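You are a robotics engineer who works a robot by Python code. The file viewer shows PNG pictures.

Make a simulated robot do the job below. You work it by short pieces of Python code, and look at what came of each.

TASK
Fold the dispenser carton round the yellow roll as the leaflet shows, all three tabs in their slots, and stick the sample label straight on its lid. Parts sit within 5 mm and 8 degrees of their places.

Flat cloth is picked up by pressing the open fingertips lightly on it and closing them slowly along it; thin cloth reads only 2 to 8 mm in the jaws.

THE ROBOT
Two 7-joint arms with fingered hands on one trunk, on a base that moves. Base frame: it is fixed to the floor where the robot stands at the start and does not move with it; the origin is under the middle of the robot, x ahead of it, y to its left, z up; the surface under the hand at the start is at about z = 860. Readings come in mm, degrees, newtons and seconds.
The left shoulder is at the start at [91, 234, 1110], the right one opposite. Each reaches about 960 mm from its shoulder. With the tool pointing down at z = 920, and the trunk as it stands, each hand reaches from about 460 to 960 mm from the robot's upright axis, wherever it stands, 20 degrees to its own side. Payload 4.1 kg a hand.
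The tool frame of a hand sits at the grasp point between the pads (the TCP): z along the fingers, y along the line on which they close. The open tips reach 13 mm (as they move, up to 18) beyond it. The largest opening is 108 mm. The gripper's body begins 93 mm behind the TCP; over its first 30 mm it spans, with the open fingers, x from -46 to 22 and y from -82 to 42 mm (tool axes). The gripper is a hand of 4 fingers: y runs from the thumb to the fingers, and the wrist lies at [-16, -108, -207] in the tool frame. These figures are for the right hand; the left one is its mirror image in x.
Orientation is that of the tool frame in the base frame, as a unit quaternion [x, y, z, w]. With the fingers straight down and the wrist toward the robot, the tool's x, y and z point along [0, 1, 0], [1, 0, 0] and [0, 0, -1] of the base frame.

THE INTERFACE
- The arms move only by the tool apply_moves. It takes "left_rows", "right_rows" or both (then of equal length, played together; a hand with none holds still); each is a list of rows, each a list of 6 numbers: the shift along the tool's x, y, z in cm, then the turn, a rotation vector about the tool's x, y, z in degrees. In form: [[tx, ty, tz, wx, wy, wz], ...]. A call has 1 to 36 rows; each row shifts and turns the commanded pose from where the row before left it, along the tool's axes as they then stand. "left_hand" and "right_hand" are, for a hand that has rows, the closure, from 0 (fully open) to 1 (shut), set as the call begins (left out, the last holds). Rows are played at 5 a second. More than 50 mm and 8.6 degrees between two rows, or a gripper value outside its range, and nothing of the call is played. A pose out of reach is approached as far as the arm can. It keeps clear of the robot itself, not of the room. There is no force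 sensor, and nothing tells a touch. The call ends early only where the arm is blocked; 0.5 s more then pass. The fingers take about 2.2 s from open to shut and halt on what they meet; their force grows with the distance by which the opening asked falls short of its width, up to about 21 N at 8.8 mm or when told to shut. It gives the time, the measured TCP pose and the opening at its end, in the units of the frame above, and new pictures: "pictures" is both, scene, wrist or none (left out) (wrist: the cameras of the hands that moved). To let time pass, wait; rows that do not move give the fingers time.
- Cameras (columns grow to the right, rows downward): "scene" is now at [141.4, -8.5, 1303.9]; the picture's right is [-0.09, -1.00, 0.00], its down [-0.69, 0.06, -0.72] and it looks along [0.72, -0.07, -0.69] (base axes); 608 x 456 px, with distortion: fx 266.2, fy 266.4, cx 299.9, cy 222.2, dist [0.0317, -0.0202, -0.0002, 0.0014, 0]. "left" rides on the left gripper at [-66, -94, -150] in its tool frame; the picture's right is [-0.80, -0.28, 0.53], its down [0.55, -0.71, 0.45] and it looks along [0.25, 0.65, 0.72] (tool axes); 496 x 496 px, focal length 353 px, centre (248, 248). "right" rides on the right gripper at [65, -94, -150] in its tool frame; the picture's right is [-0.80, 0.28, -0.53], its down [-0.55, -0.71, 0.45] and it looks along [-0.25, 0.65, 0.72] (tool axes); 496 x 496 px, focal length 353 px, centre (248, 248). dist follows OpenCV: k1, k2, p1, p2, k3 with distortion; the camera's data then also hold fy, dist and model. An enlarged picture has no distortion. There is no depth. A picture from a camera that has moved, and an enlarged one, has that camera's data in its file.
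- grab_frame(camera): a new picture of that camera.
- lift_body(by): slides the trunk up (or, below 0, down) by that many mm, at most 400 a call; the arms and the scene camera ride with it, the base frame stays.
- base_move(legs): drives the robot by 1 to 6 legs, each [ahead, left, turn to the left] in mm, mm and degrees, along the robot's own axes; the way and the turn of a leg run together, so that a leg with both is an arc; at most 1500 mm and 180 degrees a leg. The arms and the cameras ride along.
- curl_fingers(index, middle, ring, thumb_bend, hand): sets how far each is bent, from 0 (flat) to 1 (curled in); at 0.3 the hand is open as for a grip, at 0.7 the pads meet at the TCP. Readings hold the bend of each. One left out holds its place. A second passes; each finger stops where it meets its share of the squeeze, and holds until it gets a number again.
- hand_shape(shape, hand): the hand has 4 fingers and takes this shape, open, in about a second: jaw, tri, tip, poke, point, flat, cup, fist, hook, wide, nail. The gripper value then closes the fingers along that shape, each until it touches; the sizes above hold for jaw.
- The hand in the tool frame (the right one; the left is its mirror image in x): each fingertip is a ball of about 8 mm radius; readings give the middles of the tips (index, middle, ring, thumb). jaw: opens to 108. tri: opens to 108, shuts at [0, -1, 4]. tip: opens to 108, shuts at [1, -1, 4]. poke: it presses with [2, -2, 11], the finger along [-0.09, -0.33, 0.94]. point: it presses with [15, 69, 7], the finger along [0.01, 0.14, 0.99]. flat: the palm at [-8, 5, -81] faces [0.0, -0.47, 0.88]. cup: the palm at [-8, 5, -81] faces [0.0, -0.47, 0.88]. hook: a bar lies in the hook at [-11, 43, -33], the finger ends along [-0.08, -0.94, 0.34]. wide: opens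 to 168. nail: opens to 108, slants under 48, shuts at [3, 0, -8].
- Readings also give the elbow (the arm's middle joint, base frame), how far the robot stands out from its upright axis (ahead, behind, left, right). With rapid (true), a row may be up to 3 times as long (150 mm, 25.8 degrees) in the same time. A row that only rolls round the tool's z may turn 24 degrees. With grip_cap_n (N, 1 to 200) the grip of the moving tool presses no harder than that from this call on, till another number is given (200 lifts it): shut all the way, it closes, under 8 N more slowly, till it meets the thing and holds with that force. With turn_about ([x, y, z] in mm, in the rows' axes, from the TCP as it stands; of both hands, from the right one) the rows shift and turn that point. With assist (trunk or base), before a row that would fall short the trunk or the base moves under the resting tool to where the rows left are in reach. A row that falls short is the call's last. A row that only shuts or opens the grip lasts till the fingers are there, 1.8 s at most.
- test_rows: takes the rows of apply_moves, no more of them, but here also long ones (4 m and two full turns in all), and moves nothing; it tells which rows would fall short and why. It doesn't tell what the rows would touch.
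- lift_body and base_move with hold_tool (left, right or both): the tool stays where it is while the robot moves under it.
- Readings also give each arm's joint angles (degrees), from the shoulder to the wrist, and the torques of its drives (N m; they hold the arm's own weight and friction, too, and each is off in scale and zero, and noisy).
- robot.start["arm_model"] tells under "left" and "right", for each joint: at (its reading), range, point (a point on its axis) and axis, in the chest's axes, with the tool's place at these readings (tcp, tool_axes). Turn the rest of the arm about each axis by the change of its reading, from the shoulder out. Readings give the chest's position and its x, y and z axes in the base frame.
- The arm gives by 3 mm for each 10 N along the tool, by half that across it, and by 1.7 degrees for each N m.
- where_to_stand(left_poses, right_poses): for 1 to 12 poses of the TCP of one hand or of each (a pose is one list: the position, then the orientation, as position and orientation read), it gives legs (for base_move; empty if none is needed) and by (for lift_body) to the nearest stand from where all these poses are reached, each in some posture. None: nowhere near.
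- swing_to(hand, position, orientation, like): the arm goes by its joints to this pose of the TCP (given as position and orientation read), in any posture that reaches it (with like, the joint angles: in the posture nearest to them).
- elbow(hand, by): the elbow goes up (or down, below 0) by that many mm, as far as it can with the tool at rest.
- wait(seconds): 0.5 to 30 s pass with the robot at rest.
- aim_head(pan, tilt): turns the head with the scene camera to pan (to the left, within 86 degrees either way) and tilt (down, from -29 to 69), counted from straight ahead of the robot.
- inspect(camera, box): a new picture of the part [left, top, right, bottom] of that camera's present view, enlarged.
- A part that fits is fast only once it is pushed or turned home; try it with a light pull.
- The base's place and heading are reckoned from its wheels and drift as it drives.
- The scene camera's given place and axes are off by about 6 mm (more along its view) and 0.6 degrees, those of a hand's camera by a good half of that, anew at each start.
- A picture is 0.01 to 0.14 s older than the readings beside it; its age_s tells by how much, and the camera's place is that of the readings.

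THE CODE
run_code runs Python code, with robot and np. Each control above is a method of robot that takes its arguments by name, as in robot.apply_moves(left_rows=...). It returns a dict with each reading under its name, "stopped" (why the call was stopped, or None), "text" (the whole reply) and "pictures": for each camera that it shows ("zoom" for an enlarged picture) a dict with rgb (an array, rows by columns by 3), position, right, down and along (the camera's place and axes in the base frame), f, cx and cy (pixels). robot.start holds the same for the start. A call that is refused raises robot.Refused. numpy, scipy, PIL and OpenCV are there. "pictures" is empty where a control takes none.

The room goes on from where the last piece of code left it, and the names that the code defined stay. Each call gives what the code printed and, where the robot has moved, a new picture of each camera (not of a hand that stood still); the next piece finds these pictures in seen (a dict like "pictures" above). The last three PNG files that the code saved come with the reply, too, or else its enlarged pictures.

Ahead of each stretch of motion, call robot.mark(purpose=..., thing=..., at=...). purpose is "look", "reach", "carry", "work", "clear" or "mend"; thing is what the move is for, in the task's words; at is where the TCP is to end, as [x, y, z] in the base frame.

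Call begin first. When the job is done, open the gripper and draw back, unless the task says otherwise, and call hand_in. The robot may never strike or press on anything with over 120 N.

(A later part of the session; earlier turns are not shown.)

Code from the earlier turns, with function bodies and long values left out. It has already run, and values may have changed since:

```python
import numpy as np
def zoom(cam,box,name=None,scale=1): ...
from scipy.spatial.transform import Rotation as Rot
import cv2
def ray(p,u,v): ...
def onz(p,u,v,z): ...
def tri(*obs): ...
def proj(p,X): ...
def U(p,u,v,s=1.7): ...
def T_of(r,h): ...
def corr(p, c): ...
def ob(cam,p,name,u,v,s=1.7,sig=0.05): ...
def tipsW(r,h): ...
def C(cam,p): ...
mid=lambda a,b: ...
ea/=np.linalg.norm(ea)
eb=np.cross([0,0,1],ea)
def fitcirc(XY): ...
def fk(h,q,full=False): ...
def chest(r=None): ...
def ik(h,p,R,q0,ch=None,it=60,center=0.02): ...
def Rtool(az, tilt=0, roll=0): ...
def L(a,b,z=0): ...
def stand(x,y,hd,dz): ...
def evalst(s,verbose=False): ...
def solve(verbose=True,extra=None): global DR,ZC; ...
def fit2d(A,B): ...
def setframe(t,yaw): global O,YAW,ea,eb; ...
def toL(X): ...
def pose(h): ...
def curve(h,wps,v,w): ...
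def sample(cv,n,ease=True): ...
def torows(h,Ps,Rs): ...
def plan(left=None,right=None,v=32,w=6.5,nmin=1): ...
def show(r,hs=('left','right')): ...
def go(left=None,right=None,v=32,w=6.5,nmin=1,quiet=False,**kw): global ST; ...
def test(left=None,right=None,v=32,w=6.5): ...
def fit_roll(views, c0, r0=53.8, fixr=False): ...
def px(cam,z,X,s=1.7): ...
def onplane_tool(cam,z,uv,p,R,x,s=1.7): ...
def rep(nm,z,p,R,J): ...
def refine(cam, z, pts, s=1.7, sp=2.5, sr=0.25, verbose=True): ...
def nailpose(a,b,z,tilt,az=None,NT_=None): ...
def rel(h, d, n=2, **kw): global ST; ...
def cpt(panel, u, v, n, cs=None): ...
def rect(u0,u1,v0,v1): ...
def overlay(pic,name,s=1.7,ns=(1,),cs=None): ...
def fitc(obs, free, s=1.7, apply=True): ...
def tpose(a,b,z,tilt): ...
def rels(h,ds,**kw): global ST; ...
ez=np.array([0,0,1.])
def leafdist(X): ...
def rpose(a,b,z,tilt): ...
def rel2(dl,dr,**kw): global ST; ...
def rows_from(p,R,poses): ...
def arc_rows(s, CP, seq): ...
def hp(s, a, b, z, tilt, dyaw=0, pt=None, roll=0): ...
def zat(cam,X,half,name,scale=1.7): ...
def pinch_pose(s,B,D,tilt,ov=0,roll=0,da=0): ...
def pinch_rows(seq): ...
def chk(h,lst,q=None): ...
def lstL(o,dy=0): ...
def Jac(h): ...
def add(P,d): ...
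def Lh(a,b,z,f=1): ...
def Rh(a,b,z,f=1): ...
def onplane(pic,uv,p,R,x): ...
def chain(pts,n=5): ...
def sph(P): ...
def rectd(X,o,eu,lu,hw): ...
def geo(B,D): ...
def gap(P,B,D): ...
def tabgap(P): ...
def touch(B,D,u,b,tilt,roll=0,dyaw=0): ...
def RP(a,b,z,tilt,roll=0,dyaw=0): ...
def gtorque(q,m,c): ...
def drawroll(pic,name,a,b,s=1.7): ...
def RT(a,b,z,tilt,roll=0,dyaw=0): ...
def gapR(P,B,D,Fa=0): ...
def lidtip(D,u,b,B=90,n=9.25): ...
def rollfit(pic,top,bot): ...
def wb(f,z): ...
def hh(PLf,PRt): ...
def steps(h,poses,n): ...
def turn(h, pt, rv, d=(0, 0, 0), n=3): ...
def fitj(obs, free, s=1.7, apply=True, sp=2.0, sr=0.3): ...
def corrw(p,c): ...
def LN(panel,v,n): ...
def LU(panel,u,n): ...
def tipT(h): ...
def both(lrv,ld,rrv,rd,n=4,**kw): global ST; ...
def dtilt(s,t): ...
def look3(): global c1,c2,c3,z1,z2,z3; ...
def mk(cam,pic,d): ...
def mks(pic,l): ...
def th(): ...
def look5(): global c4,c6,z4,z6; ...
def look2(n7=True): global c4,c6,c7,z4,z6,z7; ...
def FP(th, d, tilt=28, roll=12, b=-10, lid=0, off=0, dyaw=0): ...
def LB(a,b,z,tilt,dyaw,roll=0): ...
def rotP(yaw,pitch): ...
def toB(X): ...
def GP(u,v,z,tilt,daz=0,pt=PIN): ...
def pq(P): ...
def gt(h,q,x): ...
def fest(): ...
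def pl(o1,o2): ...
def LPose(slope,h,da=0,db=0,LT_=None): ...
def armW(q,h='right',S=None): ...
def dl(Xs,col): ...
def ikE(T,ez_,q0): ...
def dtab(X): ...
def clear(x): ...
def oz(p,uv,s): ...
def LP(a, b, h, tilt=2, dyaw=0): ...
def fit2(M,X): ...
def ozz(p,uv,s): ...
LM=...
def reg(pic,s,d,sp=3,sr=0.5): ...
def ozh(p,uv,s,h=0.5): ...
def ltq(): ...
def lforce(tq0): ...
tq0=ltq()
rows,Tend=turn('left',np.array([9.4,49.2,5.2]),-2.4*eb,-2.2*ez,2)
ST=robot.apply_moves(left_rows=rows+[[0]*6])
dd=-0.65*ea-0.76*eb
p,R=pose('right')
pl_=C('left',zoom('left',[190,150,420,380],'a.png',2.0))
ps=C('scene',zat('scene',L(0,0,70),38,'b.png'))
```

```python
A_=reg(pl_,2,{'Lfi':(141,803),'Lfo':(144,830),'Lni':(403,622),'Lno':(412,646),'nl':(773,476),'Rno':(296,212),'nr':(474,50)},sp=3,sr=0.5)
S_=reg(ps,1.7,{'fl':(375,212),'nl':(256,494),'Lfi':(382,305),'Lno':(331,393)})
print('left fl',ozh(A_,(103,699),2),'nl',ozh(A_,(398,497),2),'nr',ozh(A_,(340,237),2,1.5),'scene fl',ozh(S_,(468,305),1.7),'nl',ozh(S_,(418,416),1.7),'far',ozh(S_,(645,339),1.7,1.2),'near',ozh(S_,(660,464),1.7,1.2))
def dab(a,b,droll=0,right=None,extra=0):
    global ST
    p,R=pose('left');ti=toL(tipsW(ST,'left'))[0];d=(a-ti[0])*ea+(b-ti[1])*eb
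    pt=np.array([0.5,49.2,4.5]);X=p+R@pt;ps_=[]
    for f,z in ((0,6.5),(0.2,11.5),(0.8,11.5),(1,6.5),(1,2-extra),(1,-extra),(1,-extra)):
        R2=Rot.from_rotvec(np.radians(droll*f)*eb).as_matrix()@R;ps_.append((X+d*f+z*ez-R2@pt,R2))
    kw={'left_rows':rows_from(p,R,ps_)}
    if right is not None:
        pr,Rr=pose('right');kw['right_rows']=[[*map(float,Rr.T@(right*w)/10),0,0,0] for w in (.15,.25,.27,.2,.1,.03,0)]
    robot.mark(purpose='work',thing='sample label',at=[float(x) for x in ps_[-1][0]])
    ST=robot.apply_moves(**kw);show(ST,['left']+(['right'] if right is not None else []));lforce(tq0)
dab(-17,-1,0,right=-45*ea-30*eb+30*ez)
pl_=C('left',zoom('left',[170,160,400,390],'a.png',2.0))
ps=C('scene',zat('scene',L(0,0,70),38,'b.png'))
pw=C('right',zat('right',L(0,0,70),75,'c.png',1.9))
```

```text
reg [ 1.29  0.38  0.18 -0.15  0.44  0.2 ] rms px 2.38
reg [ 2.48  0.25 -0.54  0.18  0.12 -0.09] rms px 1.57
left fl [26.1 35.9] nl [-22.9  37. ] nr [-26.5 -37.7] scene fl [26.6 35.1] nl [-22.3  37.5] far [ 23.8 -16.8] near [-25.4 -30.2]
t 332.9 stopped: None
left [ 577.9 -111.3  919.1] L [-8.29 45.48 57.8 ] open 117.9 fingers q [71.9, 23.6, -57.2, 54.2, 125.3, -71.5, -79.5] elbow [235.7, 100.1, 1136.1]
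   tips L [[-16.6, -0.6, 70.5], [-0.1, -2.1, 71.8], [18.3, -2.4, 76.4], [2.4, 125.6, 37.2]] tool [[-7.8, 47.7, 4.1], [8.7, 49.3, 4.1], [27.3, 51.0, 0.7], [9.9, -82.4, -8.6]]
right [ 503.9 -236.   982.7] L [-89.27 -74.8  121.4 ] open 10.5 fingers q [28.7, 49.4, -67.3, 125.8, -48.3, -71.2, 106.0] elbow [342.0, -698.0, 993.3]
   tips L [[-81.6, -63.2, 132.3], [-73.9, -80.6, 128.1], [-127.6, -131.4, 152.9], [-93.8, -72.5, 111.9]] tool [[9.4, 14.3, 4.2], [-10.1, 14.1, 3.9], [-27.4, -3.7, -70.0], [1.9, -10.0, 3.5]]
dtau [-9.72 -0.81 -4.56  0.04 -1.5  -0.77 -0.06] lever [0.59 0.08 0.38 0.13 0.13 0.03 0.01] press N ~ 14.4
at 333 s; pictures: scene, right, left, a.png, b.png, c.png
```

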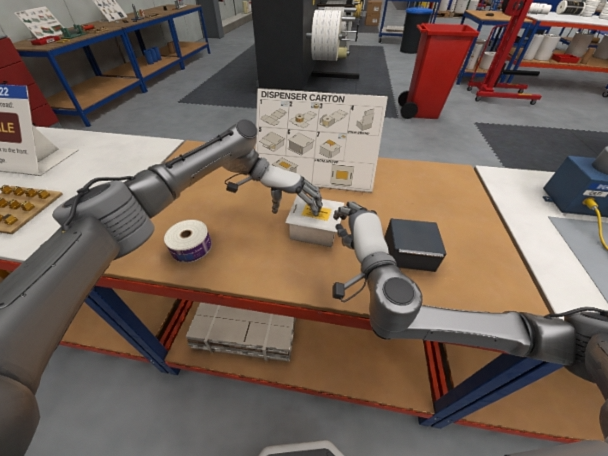

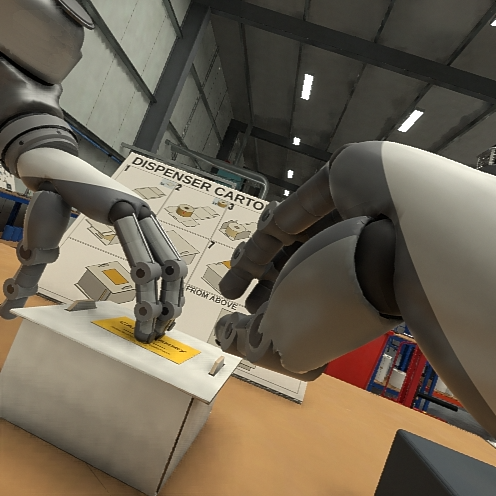

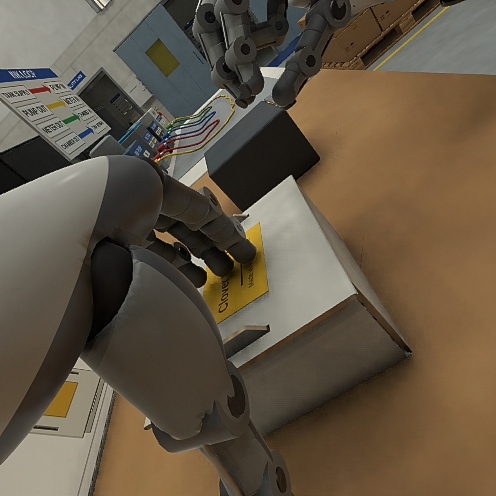

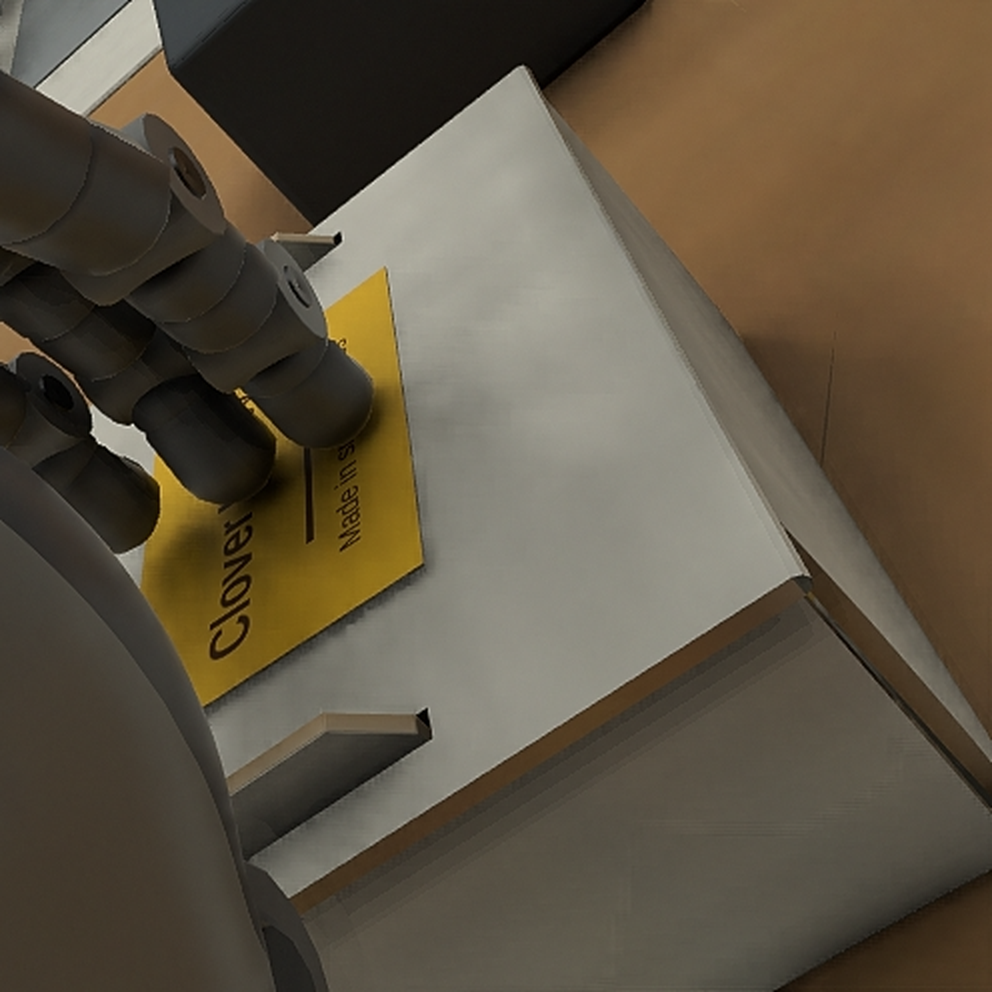

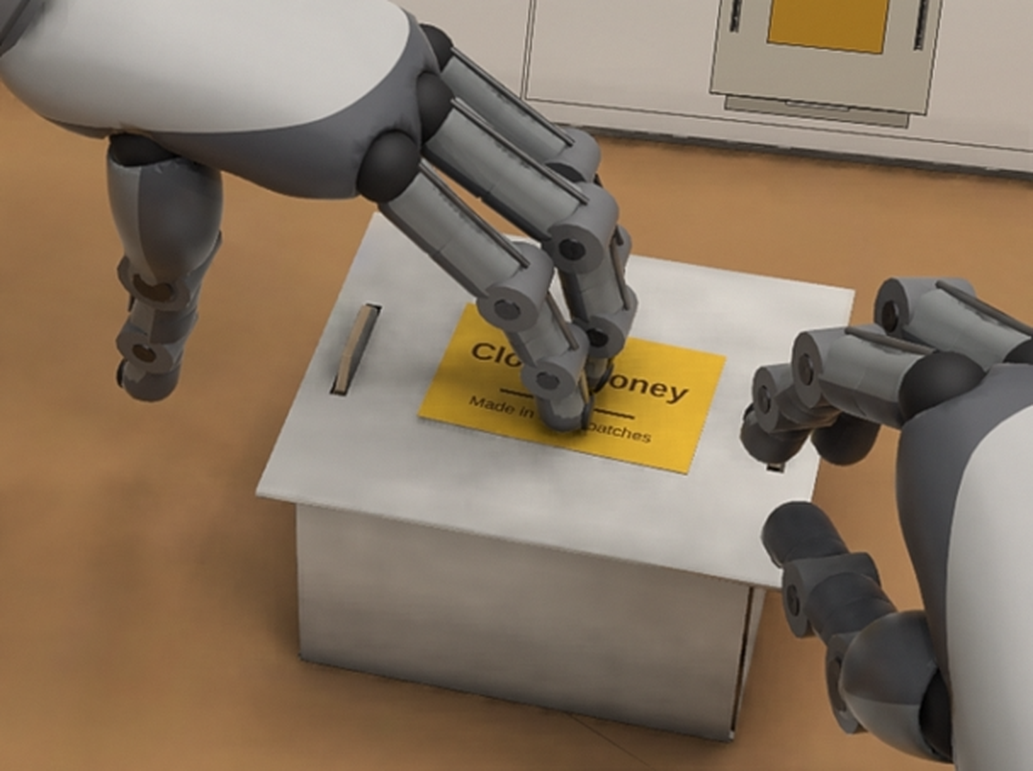

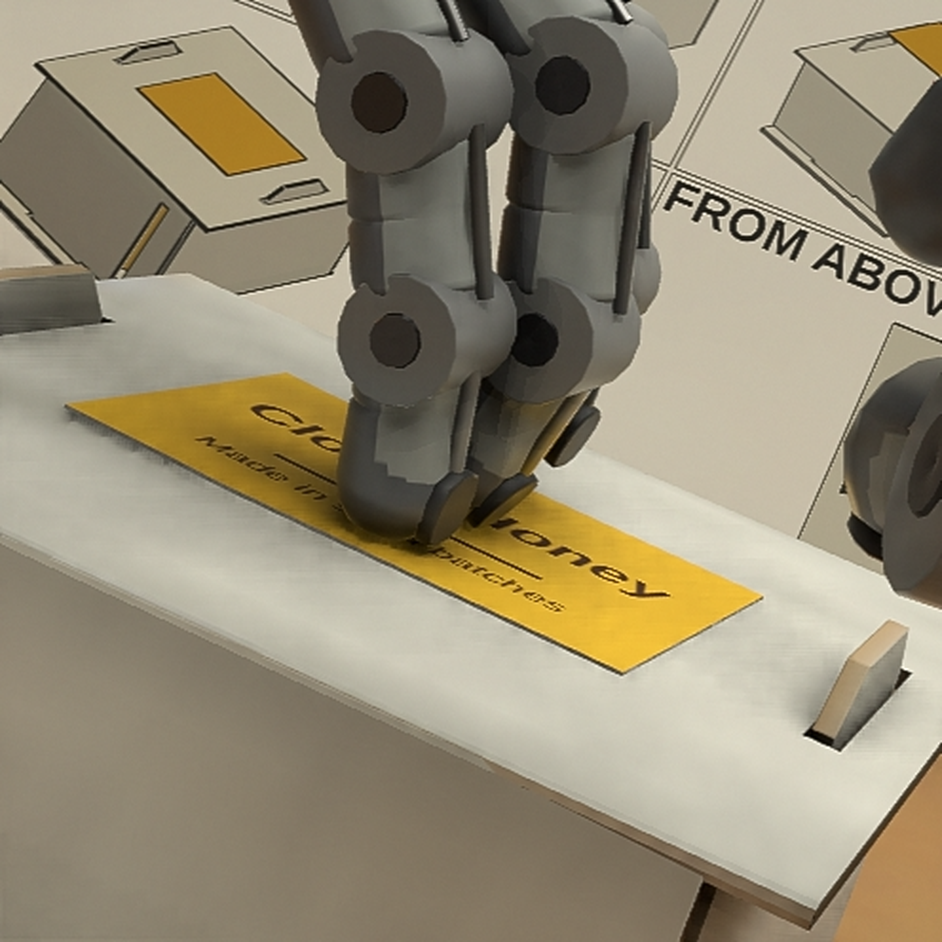

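```python
dab(-18,-26.5,0)
dab(-1.5,-26.5,2.0)
dab(-0.5,-1,0)
pl_=C('left',zoom('left',[170,160,400,390],'a.png',2.0))
ps=C('scene',zat('scene',L(0,0,70),38,'b.png'))
pw=C('right',zat('right',L(0,0,70),75,'c.png',1.9))
```

```text
t 334.8 stopped: None
left [ 575.9 -136.3  919.1] L [-11.71  20.63  57.8 ] open 117.9 fingers q [71.6, 22.6, -57.2, 56.9, 124.0, -69.2, -76.8] elbow [238.3, 95.7, 1129.4]
   tips L [[-20.3, -26.8, 71.0], [-3.4, -27.7, 70.9], [14.8, -27.2, 76.6], [-0.9, 100.7, 36.8]] tool [[-8.0, 49.1, 4.3], [8.9, 49.7, 5.4], [27.3, 51.0, 0.7], [9.9, -82.4, -8.6]]
dtau [-11.01  -3.48  -5.12  -0.19  -1.58  -0.59  -0.06] lever [0.58 0.07 0.39 0.13 0.12 0.04 0.01] press N ~ 16.7
t 336.7 stopped: None
left [ 594.3 -135.5  920. ] L [ 6.71 20.39 58.7 ] open 118.4 fingers q [75.1, 16.8, -56.0, 42.7, 125.0, -75.3, -81.6] elbow [260.4, 55.1, 1140.6]
   tips L [[-1.7, -27.0, 72.1], [16.6, -27.8, 72.6], [33.5, -27.7, 76.6], [17.4, 100.4, 37.5]] tool [[-8.0, 49.1, 4.3], [10.4, 49.9, 4.3], [27.3, 51.0, 0.7], [9.9, -82.4, -8.6]]
dtau [-8.99 -2.8  -4.54 -1.08 -2.03  0.32 -0.06] lever [0.6  0.09 0.34 0.14 0.14 0.02 0.01] press N ~ 14.6
t 338.6 stopped: None
left [ 595.1 -108.4  919.9] L [ 9.05 47.4  58.6 ] open 118.0 fingers q [75.1, 17.2, -54.1, 39.3, 124.0, -78.3, -83.7] elbow [260.9, 59.4, 1149.0]
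   tips L [[0.8, -0.1, 71.8], [19.4, -0.2, 72.9], [36.0, -0.6, 76.4], [19.4, 127.5, 37.7]] tool [[-8.0, 49.1, 4.3], [10.6, 49.5, 3.6], [27.3, 51.0, 0.7], [9.9, -82.4, -8.6]]
dtau [-8.58 -2.61 -5.16 -0.88 -1.54 -0.48  0.03] lever [0.61 0.1  0.32 0.14 0.14 0.02 0.01] press N ~ 14.3
at 339 s; pictures: scene, left, a.png, b.png, c.png
```

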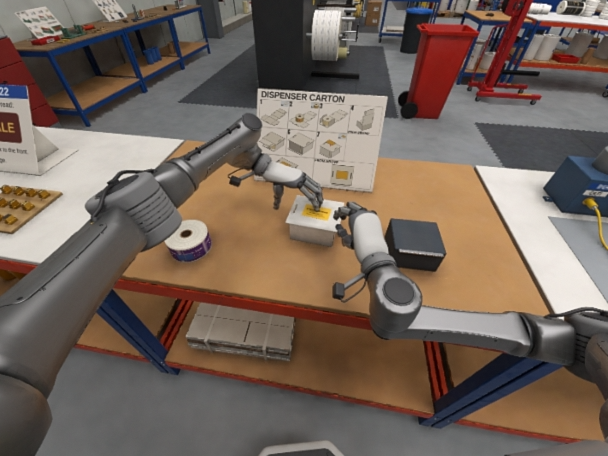

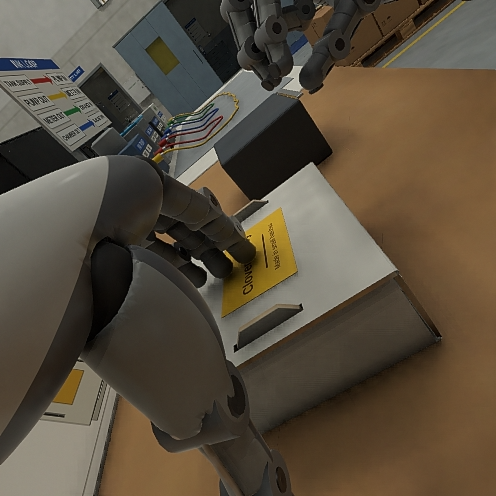

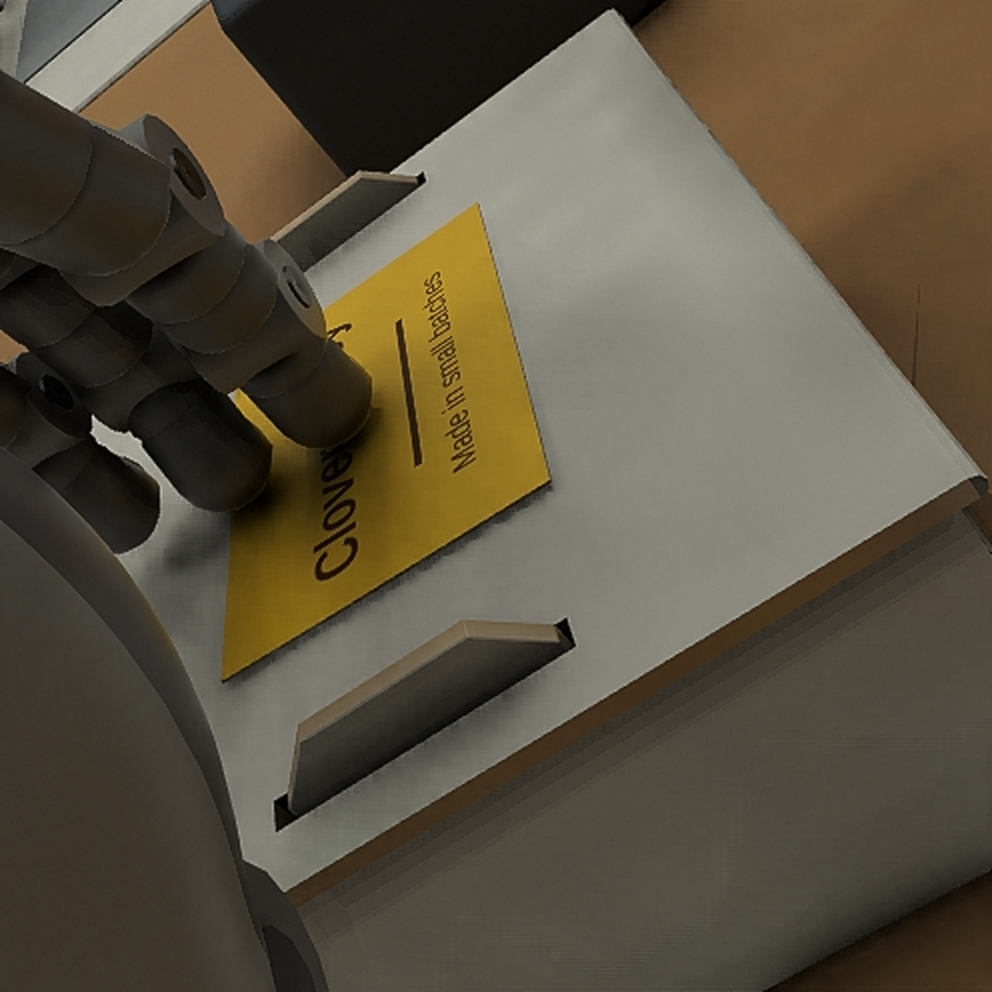

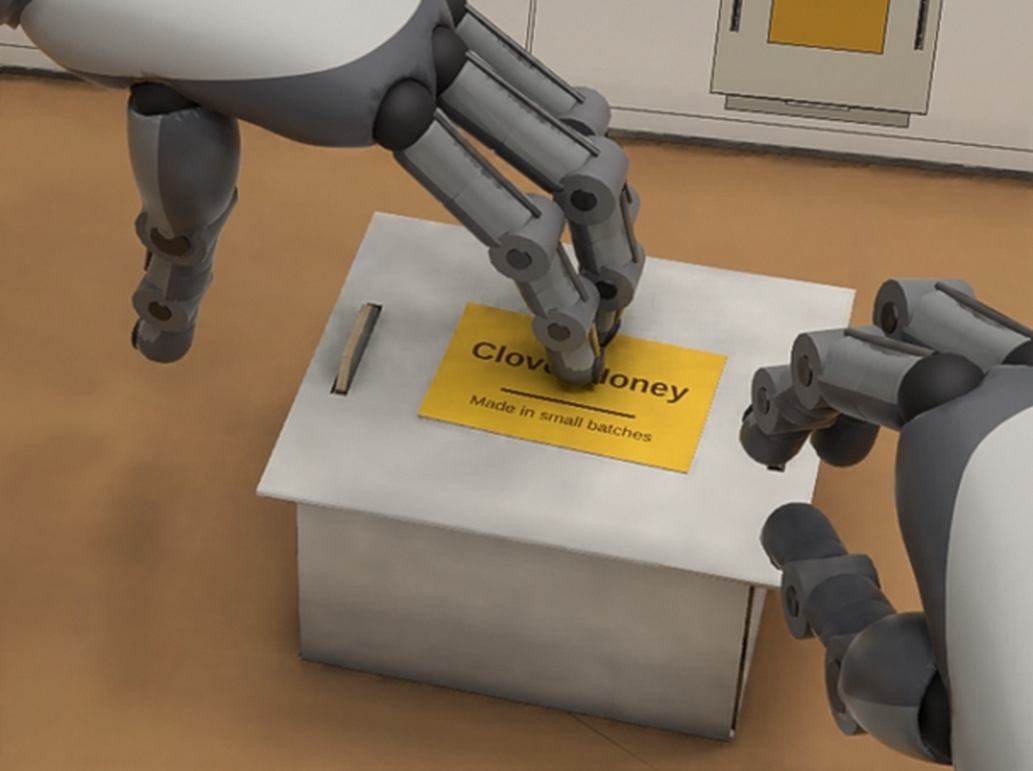

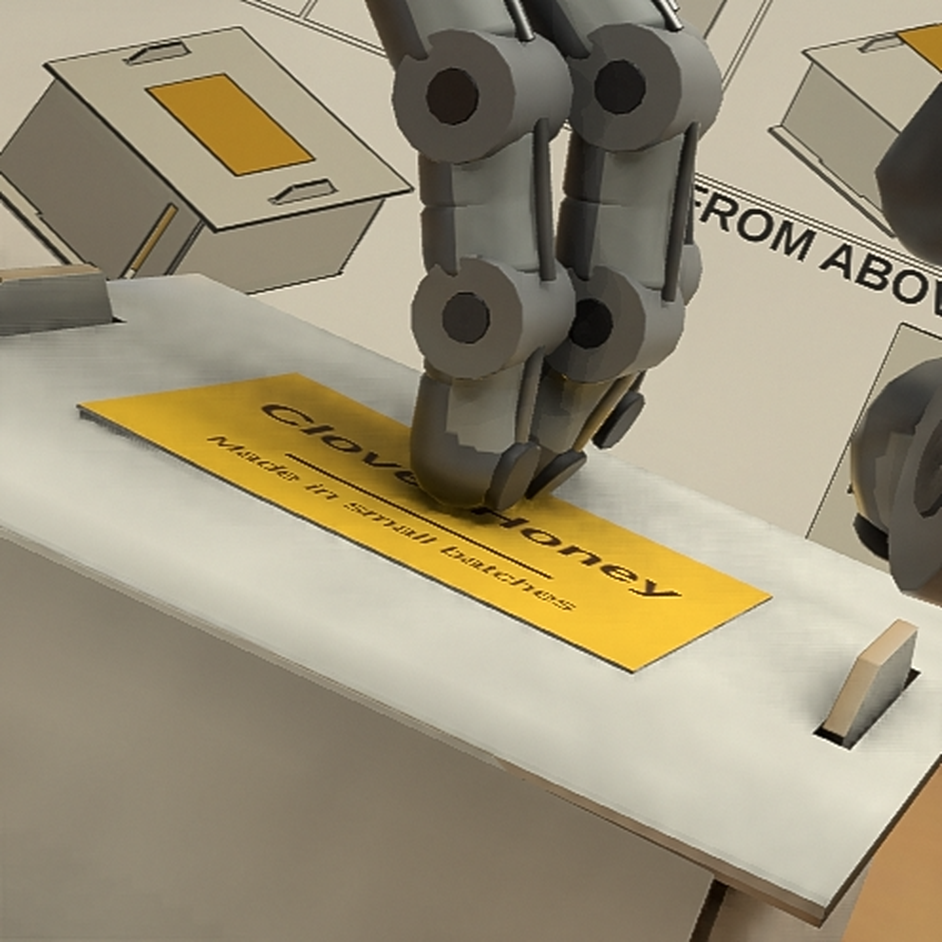

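```python
dab(0.5,24,0)
dab(-15.5,24.5,-2.0)
pl_=C('left',zoom('left',[170,130,400,360],'a.png',2.0))
ps=C('scene',zat('scene',L(0,0,70),38,'b.png'))
pw=C('right',zat('right',L(0,0,70),75,'c.png',1.9))
```

```text
t 340.5 stopped: None
left [592.2 -85.4 919.8] L [ 7.47 70.52 58.5 ] open 117.9 fingers q [75.2, 17.5, -52.3, 36.0, 123.2, -81.6, -86.0] elbow [259.7, 63.5, 1147.0]
   tips L [[-0.7, 22.6, 71.1], [17.5, 20.5, 72.5], [34.3, 22.5, 76.2], [17.9, 150.6, 37.6]] tool [[-7.8, 49.4, 5.0], [10.4, 51.7, 4.7], [27.3, 51.0, 0.7], [9.9, -82.4, -8.6]]
dtau [-7.83 -1.59 -5.2  -0.89 -1.96 -0.08 -0.09] lever [0.62 0.11 0.3  0.14 0.14 0.01 0.01] press N ~ 13.3
t 342.4 stopped: None
left [578. -83. 920.] L [-6.58 73.73 58.7 ] open 117.9 fingers q [72.3, 23.6, -55.7, 49.2, 125.5, -75.7, -82.7] elbow [234.7, 100.0, 1137.9]
   tips L [[-15.2, 27.1, 71.2], [3.4, 25.0, 71.6], [19.7, 25.7, 77.3], [4.6, 153.8, 38.1]] tool [[-7.9, 48.2, 4.5], [10.7, 49.9, 5.6], [27.3, 51.0, 0.7], [9.9, -82.4, -8.6]]
dtau [-7.66 -2.37 -2.7  -0.51 -1.33 -0.06  0.01] lever [0.61 0.1  0.36 0.13 0.13 0.02 0.01] press N ~ 11.2
at 342 s; pictures: scene, left, a.png, b.png, c.png
```

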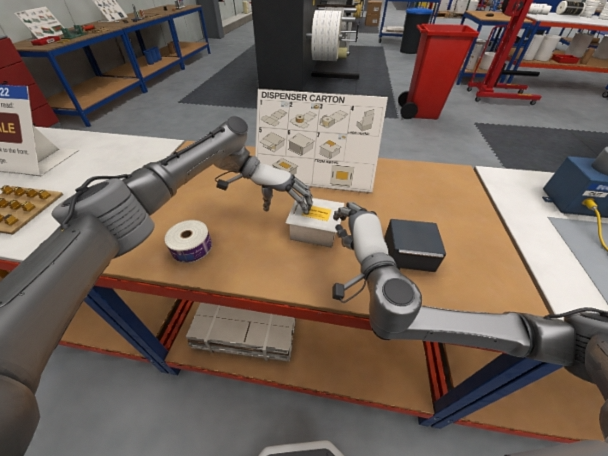

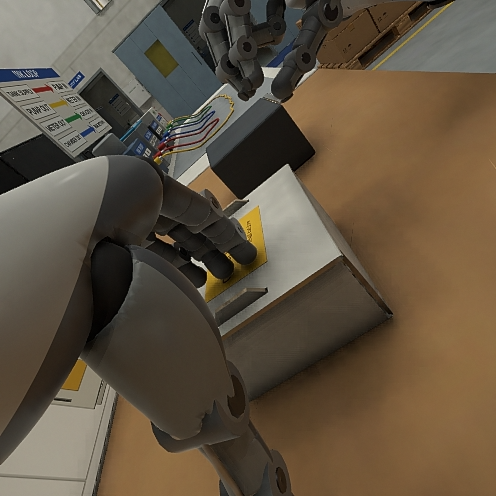

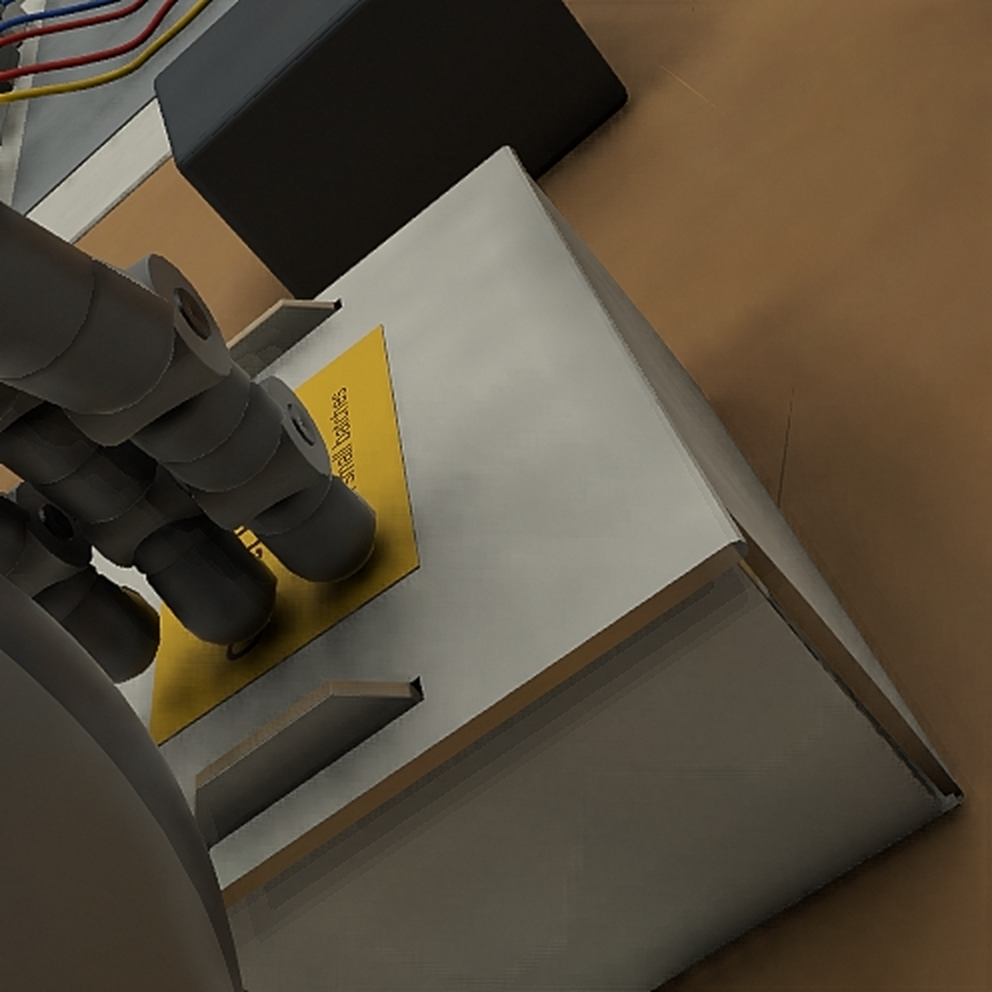

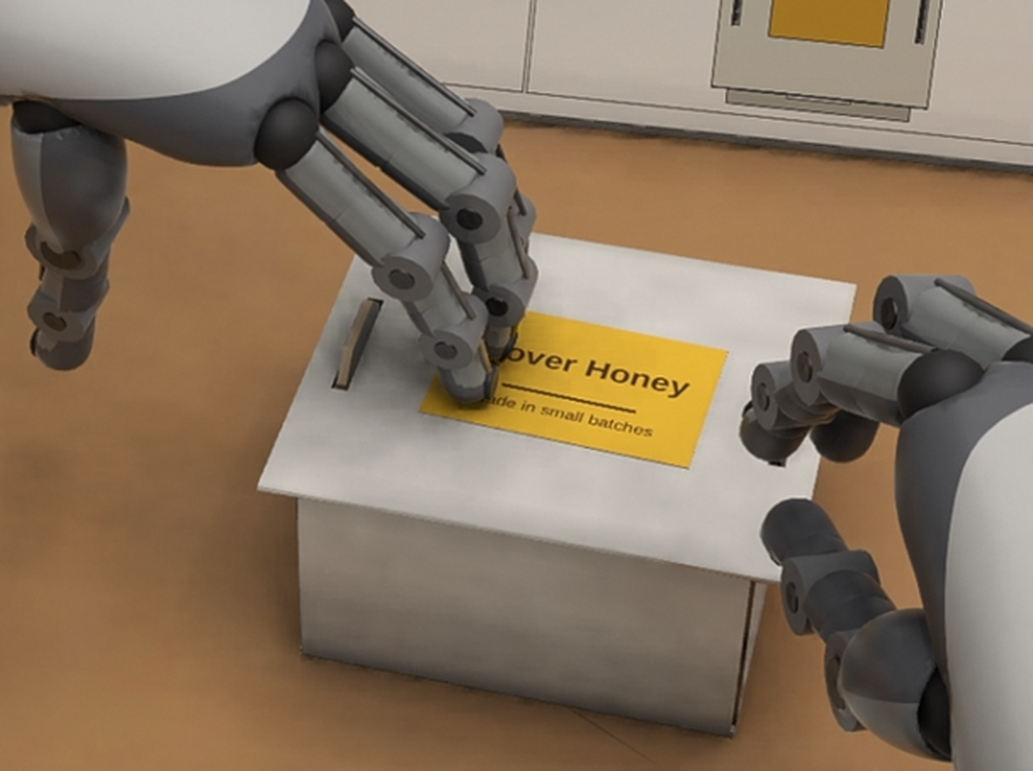

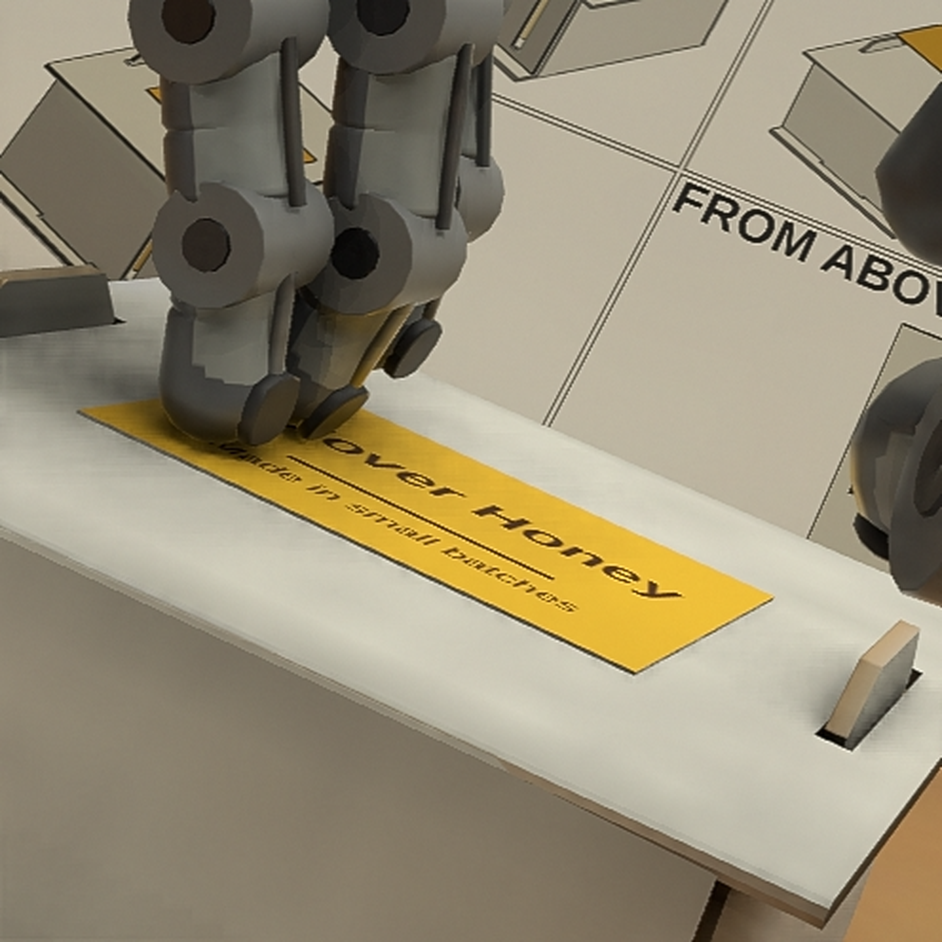

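```python
p,R=pose('left')
T1=(p+22*ez+2*eb,R);T2=(p+62*ez+75*eb+15*ea,R)
robot.mark(purpose='clear',thing='sample label',at=[float(x) for x in T2[0]])
go(left=[T1,T2],v=22,w=6)
pl_=C('left',zat('left',L(0,0,55),85,'a.png',2.0))
ps=C('scene',zat('scene',L(0,0,60),34,'b.png'))
pw=C('right',zat('right',L(0,0,64),62,'c.png',1.9))
```

```text
t 344.6 stopped: None
left [591.1  -7.4 976.9] L [ 10.81 148.46 115.6 ] open 119.2 fingers q [80.0, 22.5, -51.7, 30.4, 125.4, -89.7, -89.2] elbow [256.8, 83.7, 1187.8]
   tips L [[0.8, 99.7, 128.4], [20.0, 101.3, 129.2], [37.2, 100.1, 133.3], [21.9, 228.8, 96.1]] tool [[-9.2, 50.4, 4.2], [10.0, 48.8, 3.6], [27.3, 51.0, 0.7], [9.9, -82.4, -8.6]]
   err left [ 2.4  -0.13 -5.1 ] [ 0.82  0.47 -0.07] rows 7
at 345 s; pictures: scene, left, a.png, b.png, c.png
```

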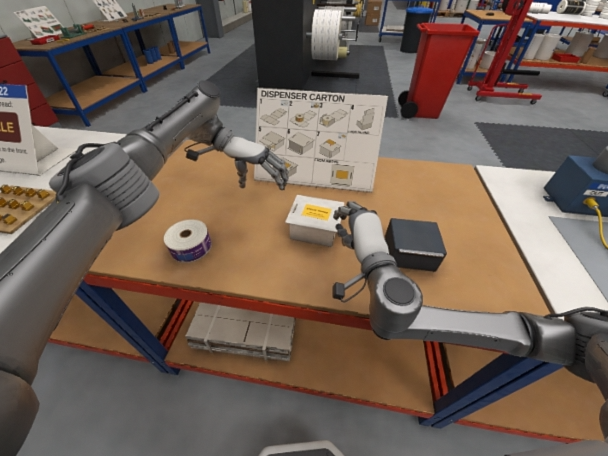

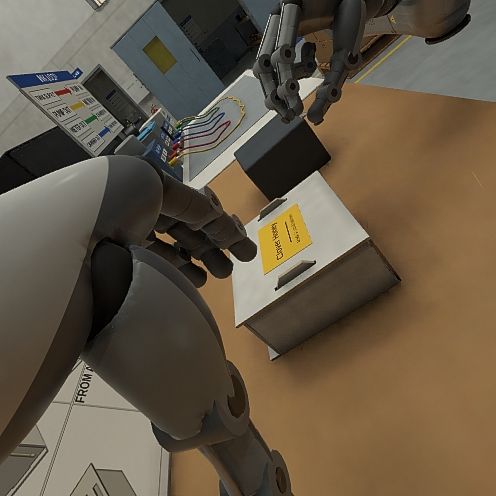

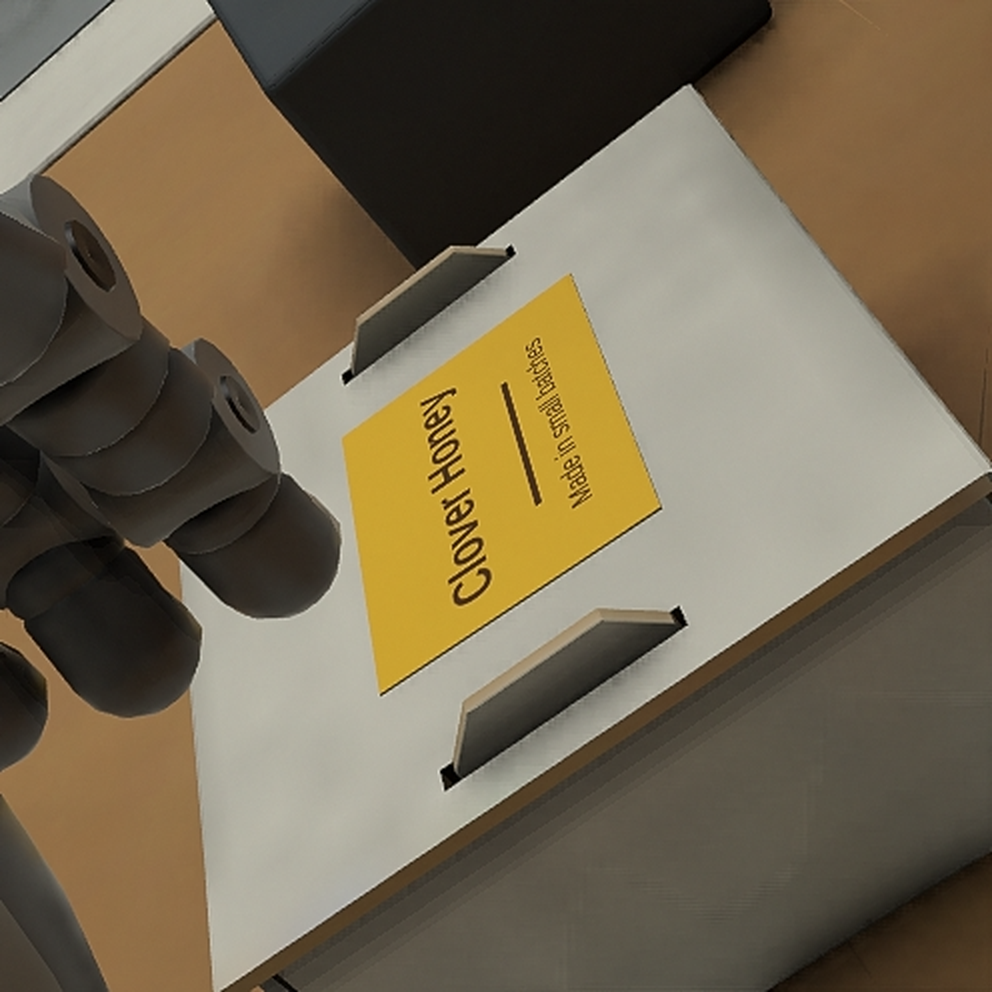

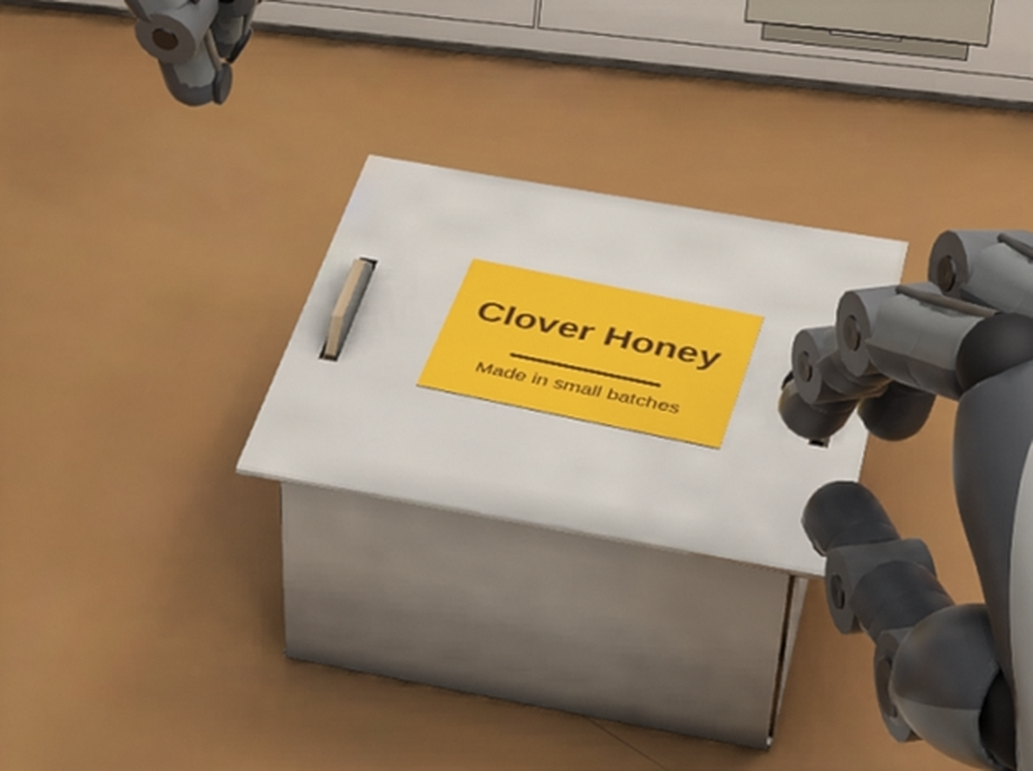

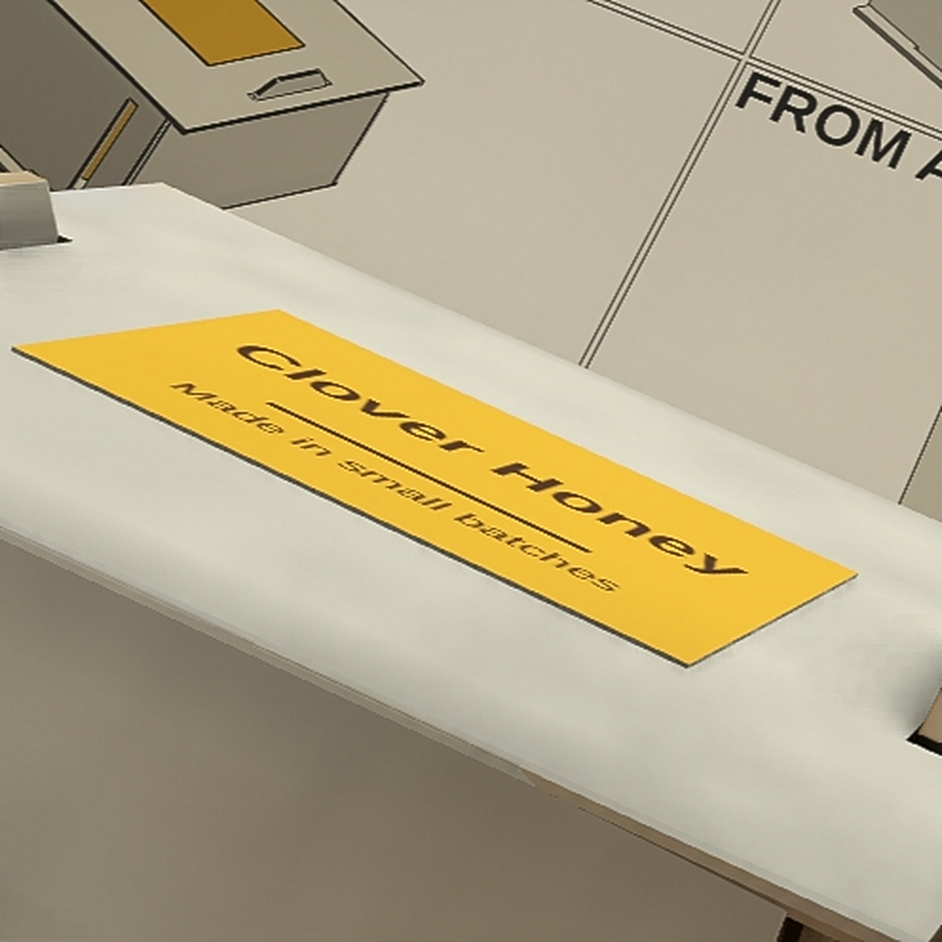

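```python
def hfit(d,lab):
    H_,_=cv2.findHomography(np.float32(list(d.values())),np.float32([LM[k] for k in d]));P=cv2.perspectiveTransform(np.float32([lab]),H_)[0]
    t,th,res=fit2([(25,38),(25,-38),(-25,-38),(-25,38)],P);print(np.round(P,1).tolist(),'centre',np.round(t,1),'yaw',round(float(th),1),res)
hfit({'fl':(369,155),'fr':(908,243),'nl':(235,471),'Lfi':(378,260),'Lno':(318,357),'Rno':(826,446),'Rni':(809,443)},[(473,259),(763,317),(719,448),(416,384)])
hfit({'Lfi':(440,773),'Lfo':(446,792),'Lni':(680,605),'Lno':(688,621),'Rfi':(346,385),'Rno':(512,245),'nr':(690,84)},[(380,694),(342,439),(571,273),(662,507)])
zoom('left',[225,300,305,380],'a.png',1.9)
zoom('right',[130,340,250,496],'b.png',1.7)
```

```text
[[27.200000762939453, 35.79999923706055], [23.600000381469727, -40.20000076293945], [-26.600000381469727, -37.900001525878906], [-22.200000762939453, 38.099998474121094]] centre [ 0.5 -1.1] yaw -2.9 [0.2 0.1 0.3 0.4]
[[26.899999618530273, 33.900001525878906], [23.5, -42.0], [-26.5, -39.599998474121094], [-23.100000381469727, 37.20000076293945]] centre [ 0.2 -2.6] yaw -2.8 [0.3 0.3 0.3 0.7]
at 345 s; pictures: a.png, b.png
```

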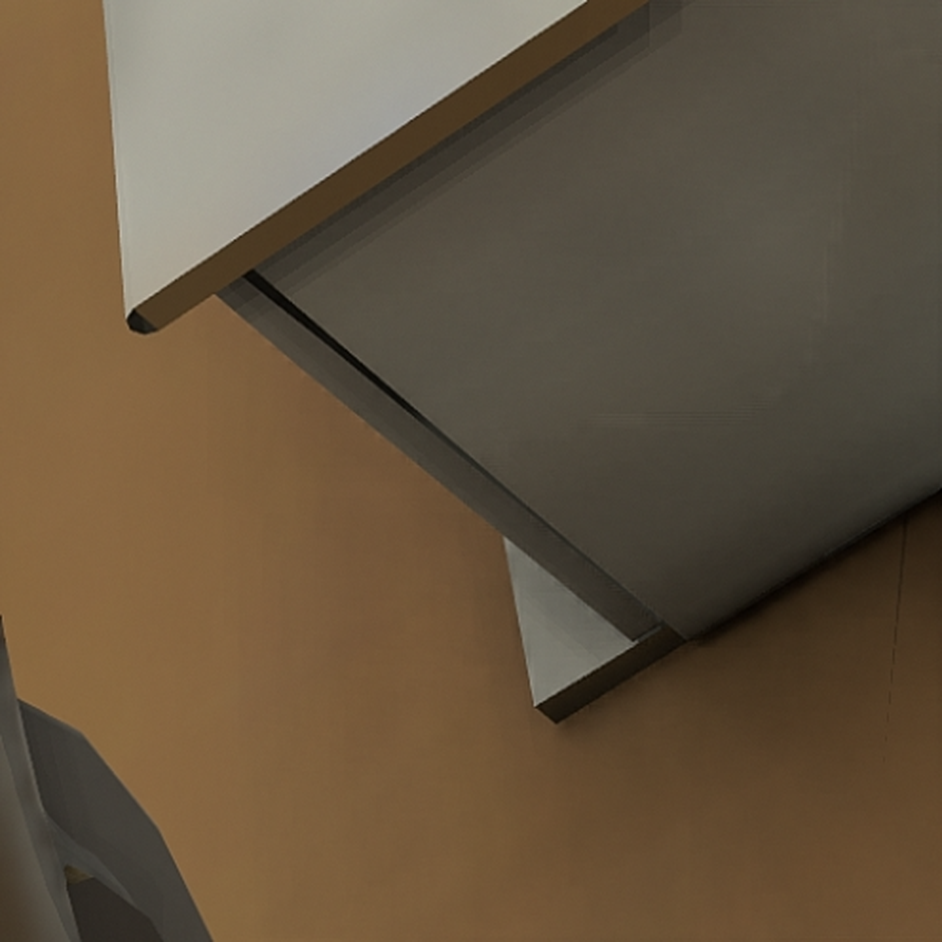

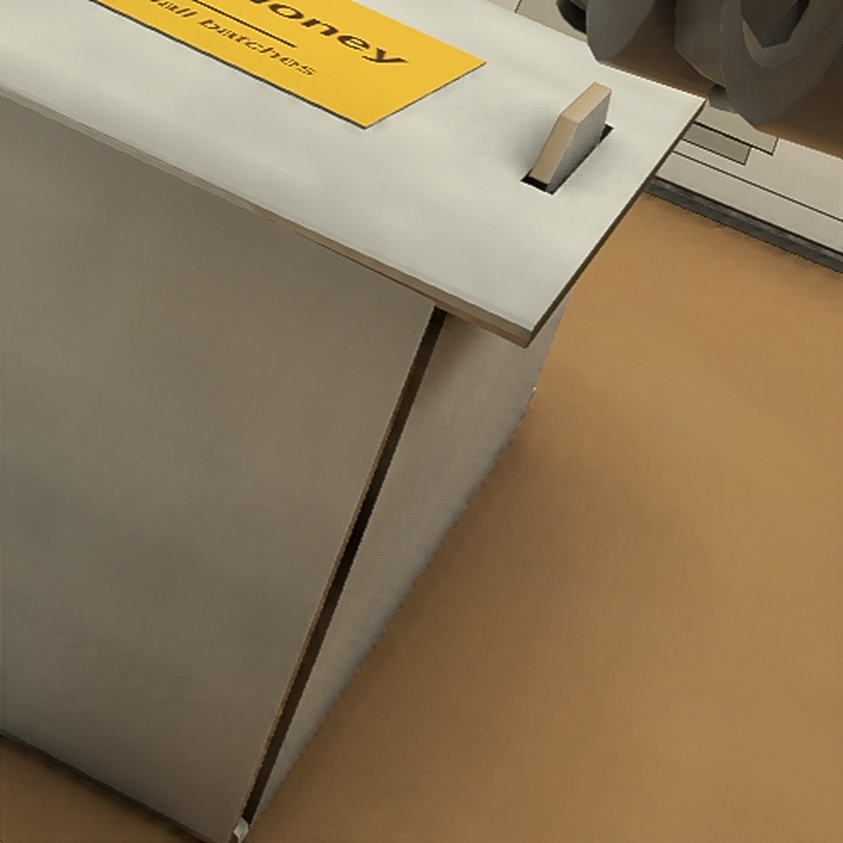

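```python
IDX=np.array([-9.0,49.7,4.2])
def LQ(a,b,z): return hp(1,a,b,z,20,0,IDX,roll=-1.2)
robot.mark(purpose='work',thing='sample label',at=[float(x) for x in LQ(-9,-14,71)[0]])
go(left=[LQ(-5,35,100),LQ(-9,-12,83),LQ(-9,-14,77)],v=24,w=6);tq3=ltq()
z_=toL(tipsW(ST,'left'))[:2,2].mean();print(z_)
rel2([-(z_-73.2)*ez,-1.6*ez,-0.9*ez],None);lforce(tq3)
ps0=zat('scene',L(0,0,60),34,'a.png')
```

```text
t 347.1 stopped: None
left [ 586.5 -124.9  924.3] L [-0.48 31.41 63.  ] open 119.2 fingers q [74.0, 21.6, -58.5, 51.7, 125.7, -71.6, -78.3] elbow [247.1, 88.2, 1143.6]
   tips L [[-9.8, -17.5, 75.8], [9.4, -15.7, 76.4], [26.6, -16.7, 80.3], [9.6, 111.9, 43.5]] tool [[-9.2, 50.4, 4.2], [10.0, 48.8, 3.6], [27.3, 51.0, 0.7], [9.9, -82.4, -8.6]]
   err left [-0.59 -2.77 -1.14] [ 0.28 -0.38  0.28] rows 7
76.09310482925264
t 348.0 stopped: None
left [ 585.9 -123.8  919.2] L [-1.01 32.54 57.9 ] open 119.2 fingers q [73.7, 21.2, -58.2, 50.8, 125.5, -71.8, -78.9] elbow [246.1, 85.6, 1141.7]
   tips L [[-10.2, -16.3, 70.8], [8.7, -16.0, 71.5], [26.1, -15.5, 75.3], [8.9, 113.0, 38.3]] tool [[-9.2, 50.4, 4.2], [9.8, 50.2, 4.0], [27.3, 51.0, 0.7], [9.9, -82.4, -8.6]]
dtau [-1.66  0.   -0.6   0.9  -0.1  -0.12 -0.23] lever [0.6  0.09 0.37 0.12 0.13 0.03 0.01] press N ~ 2.1
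at 348 s; pictures: scene, left, a.png
```

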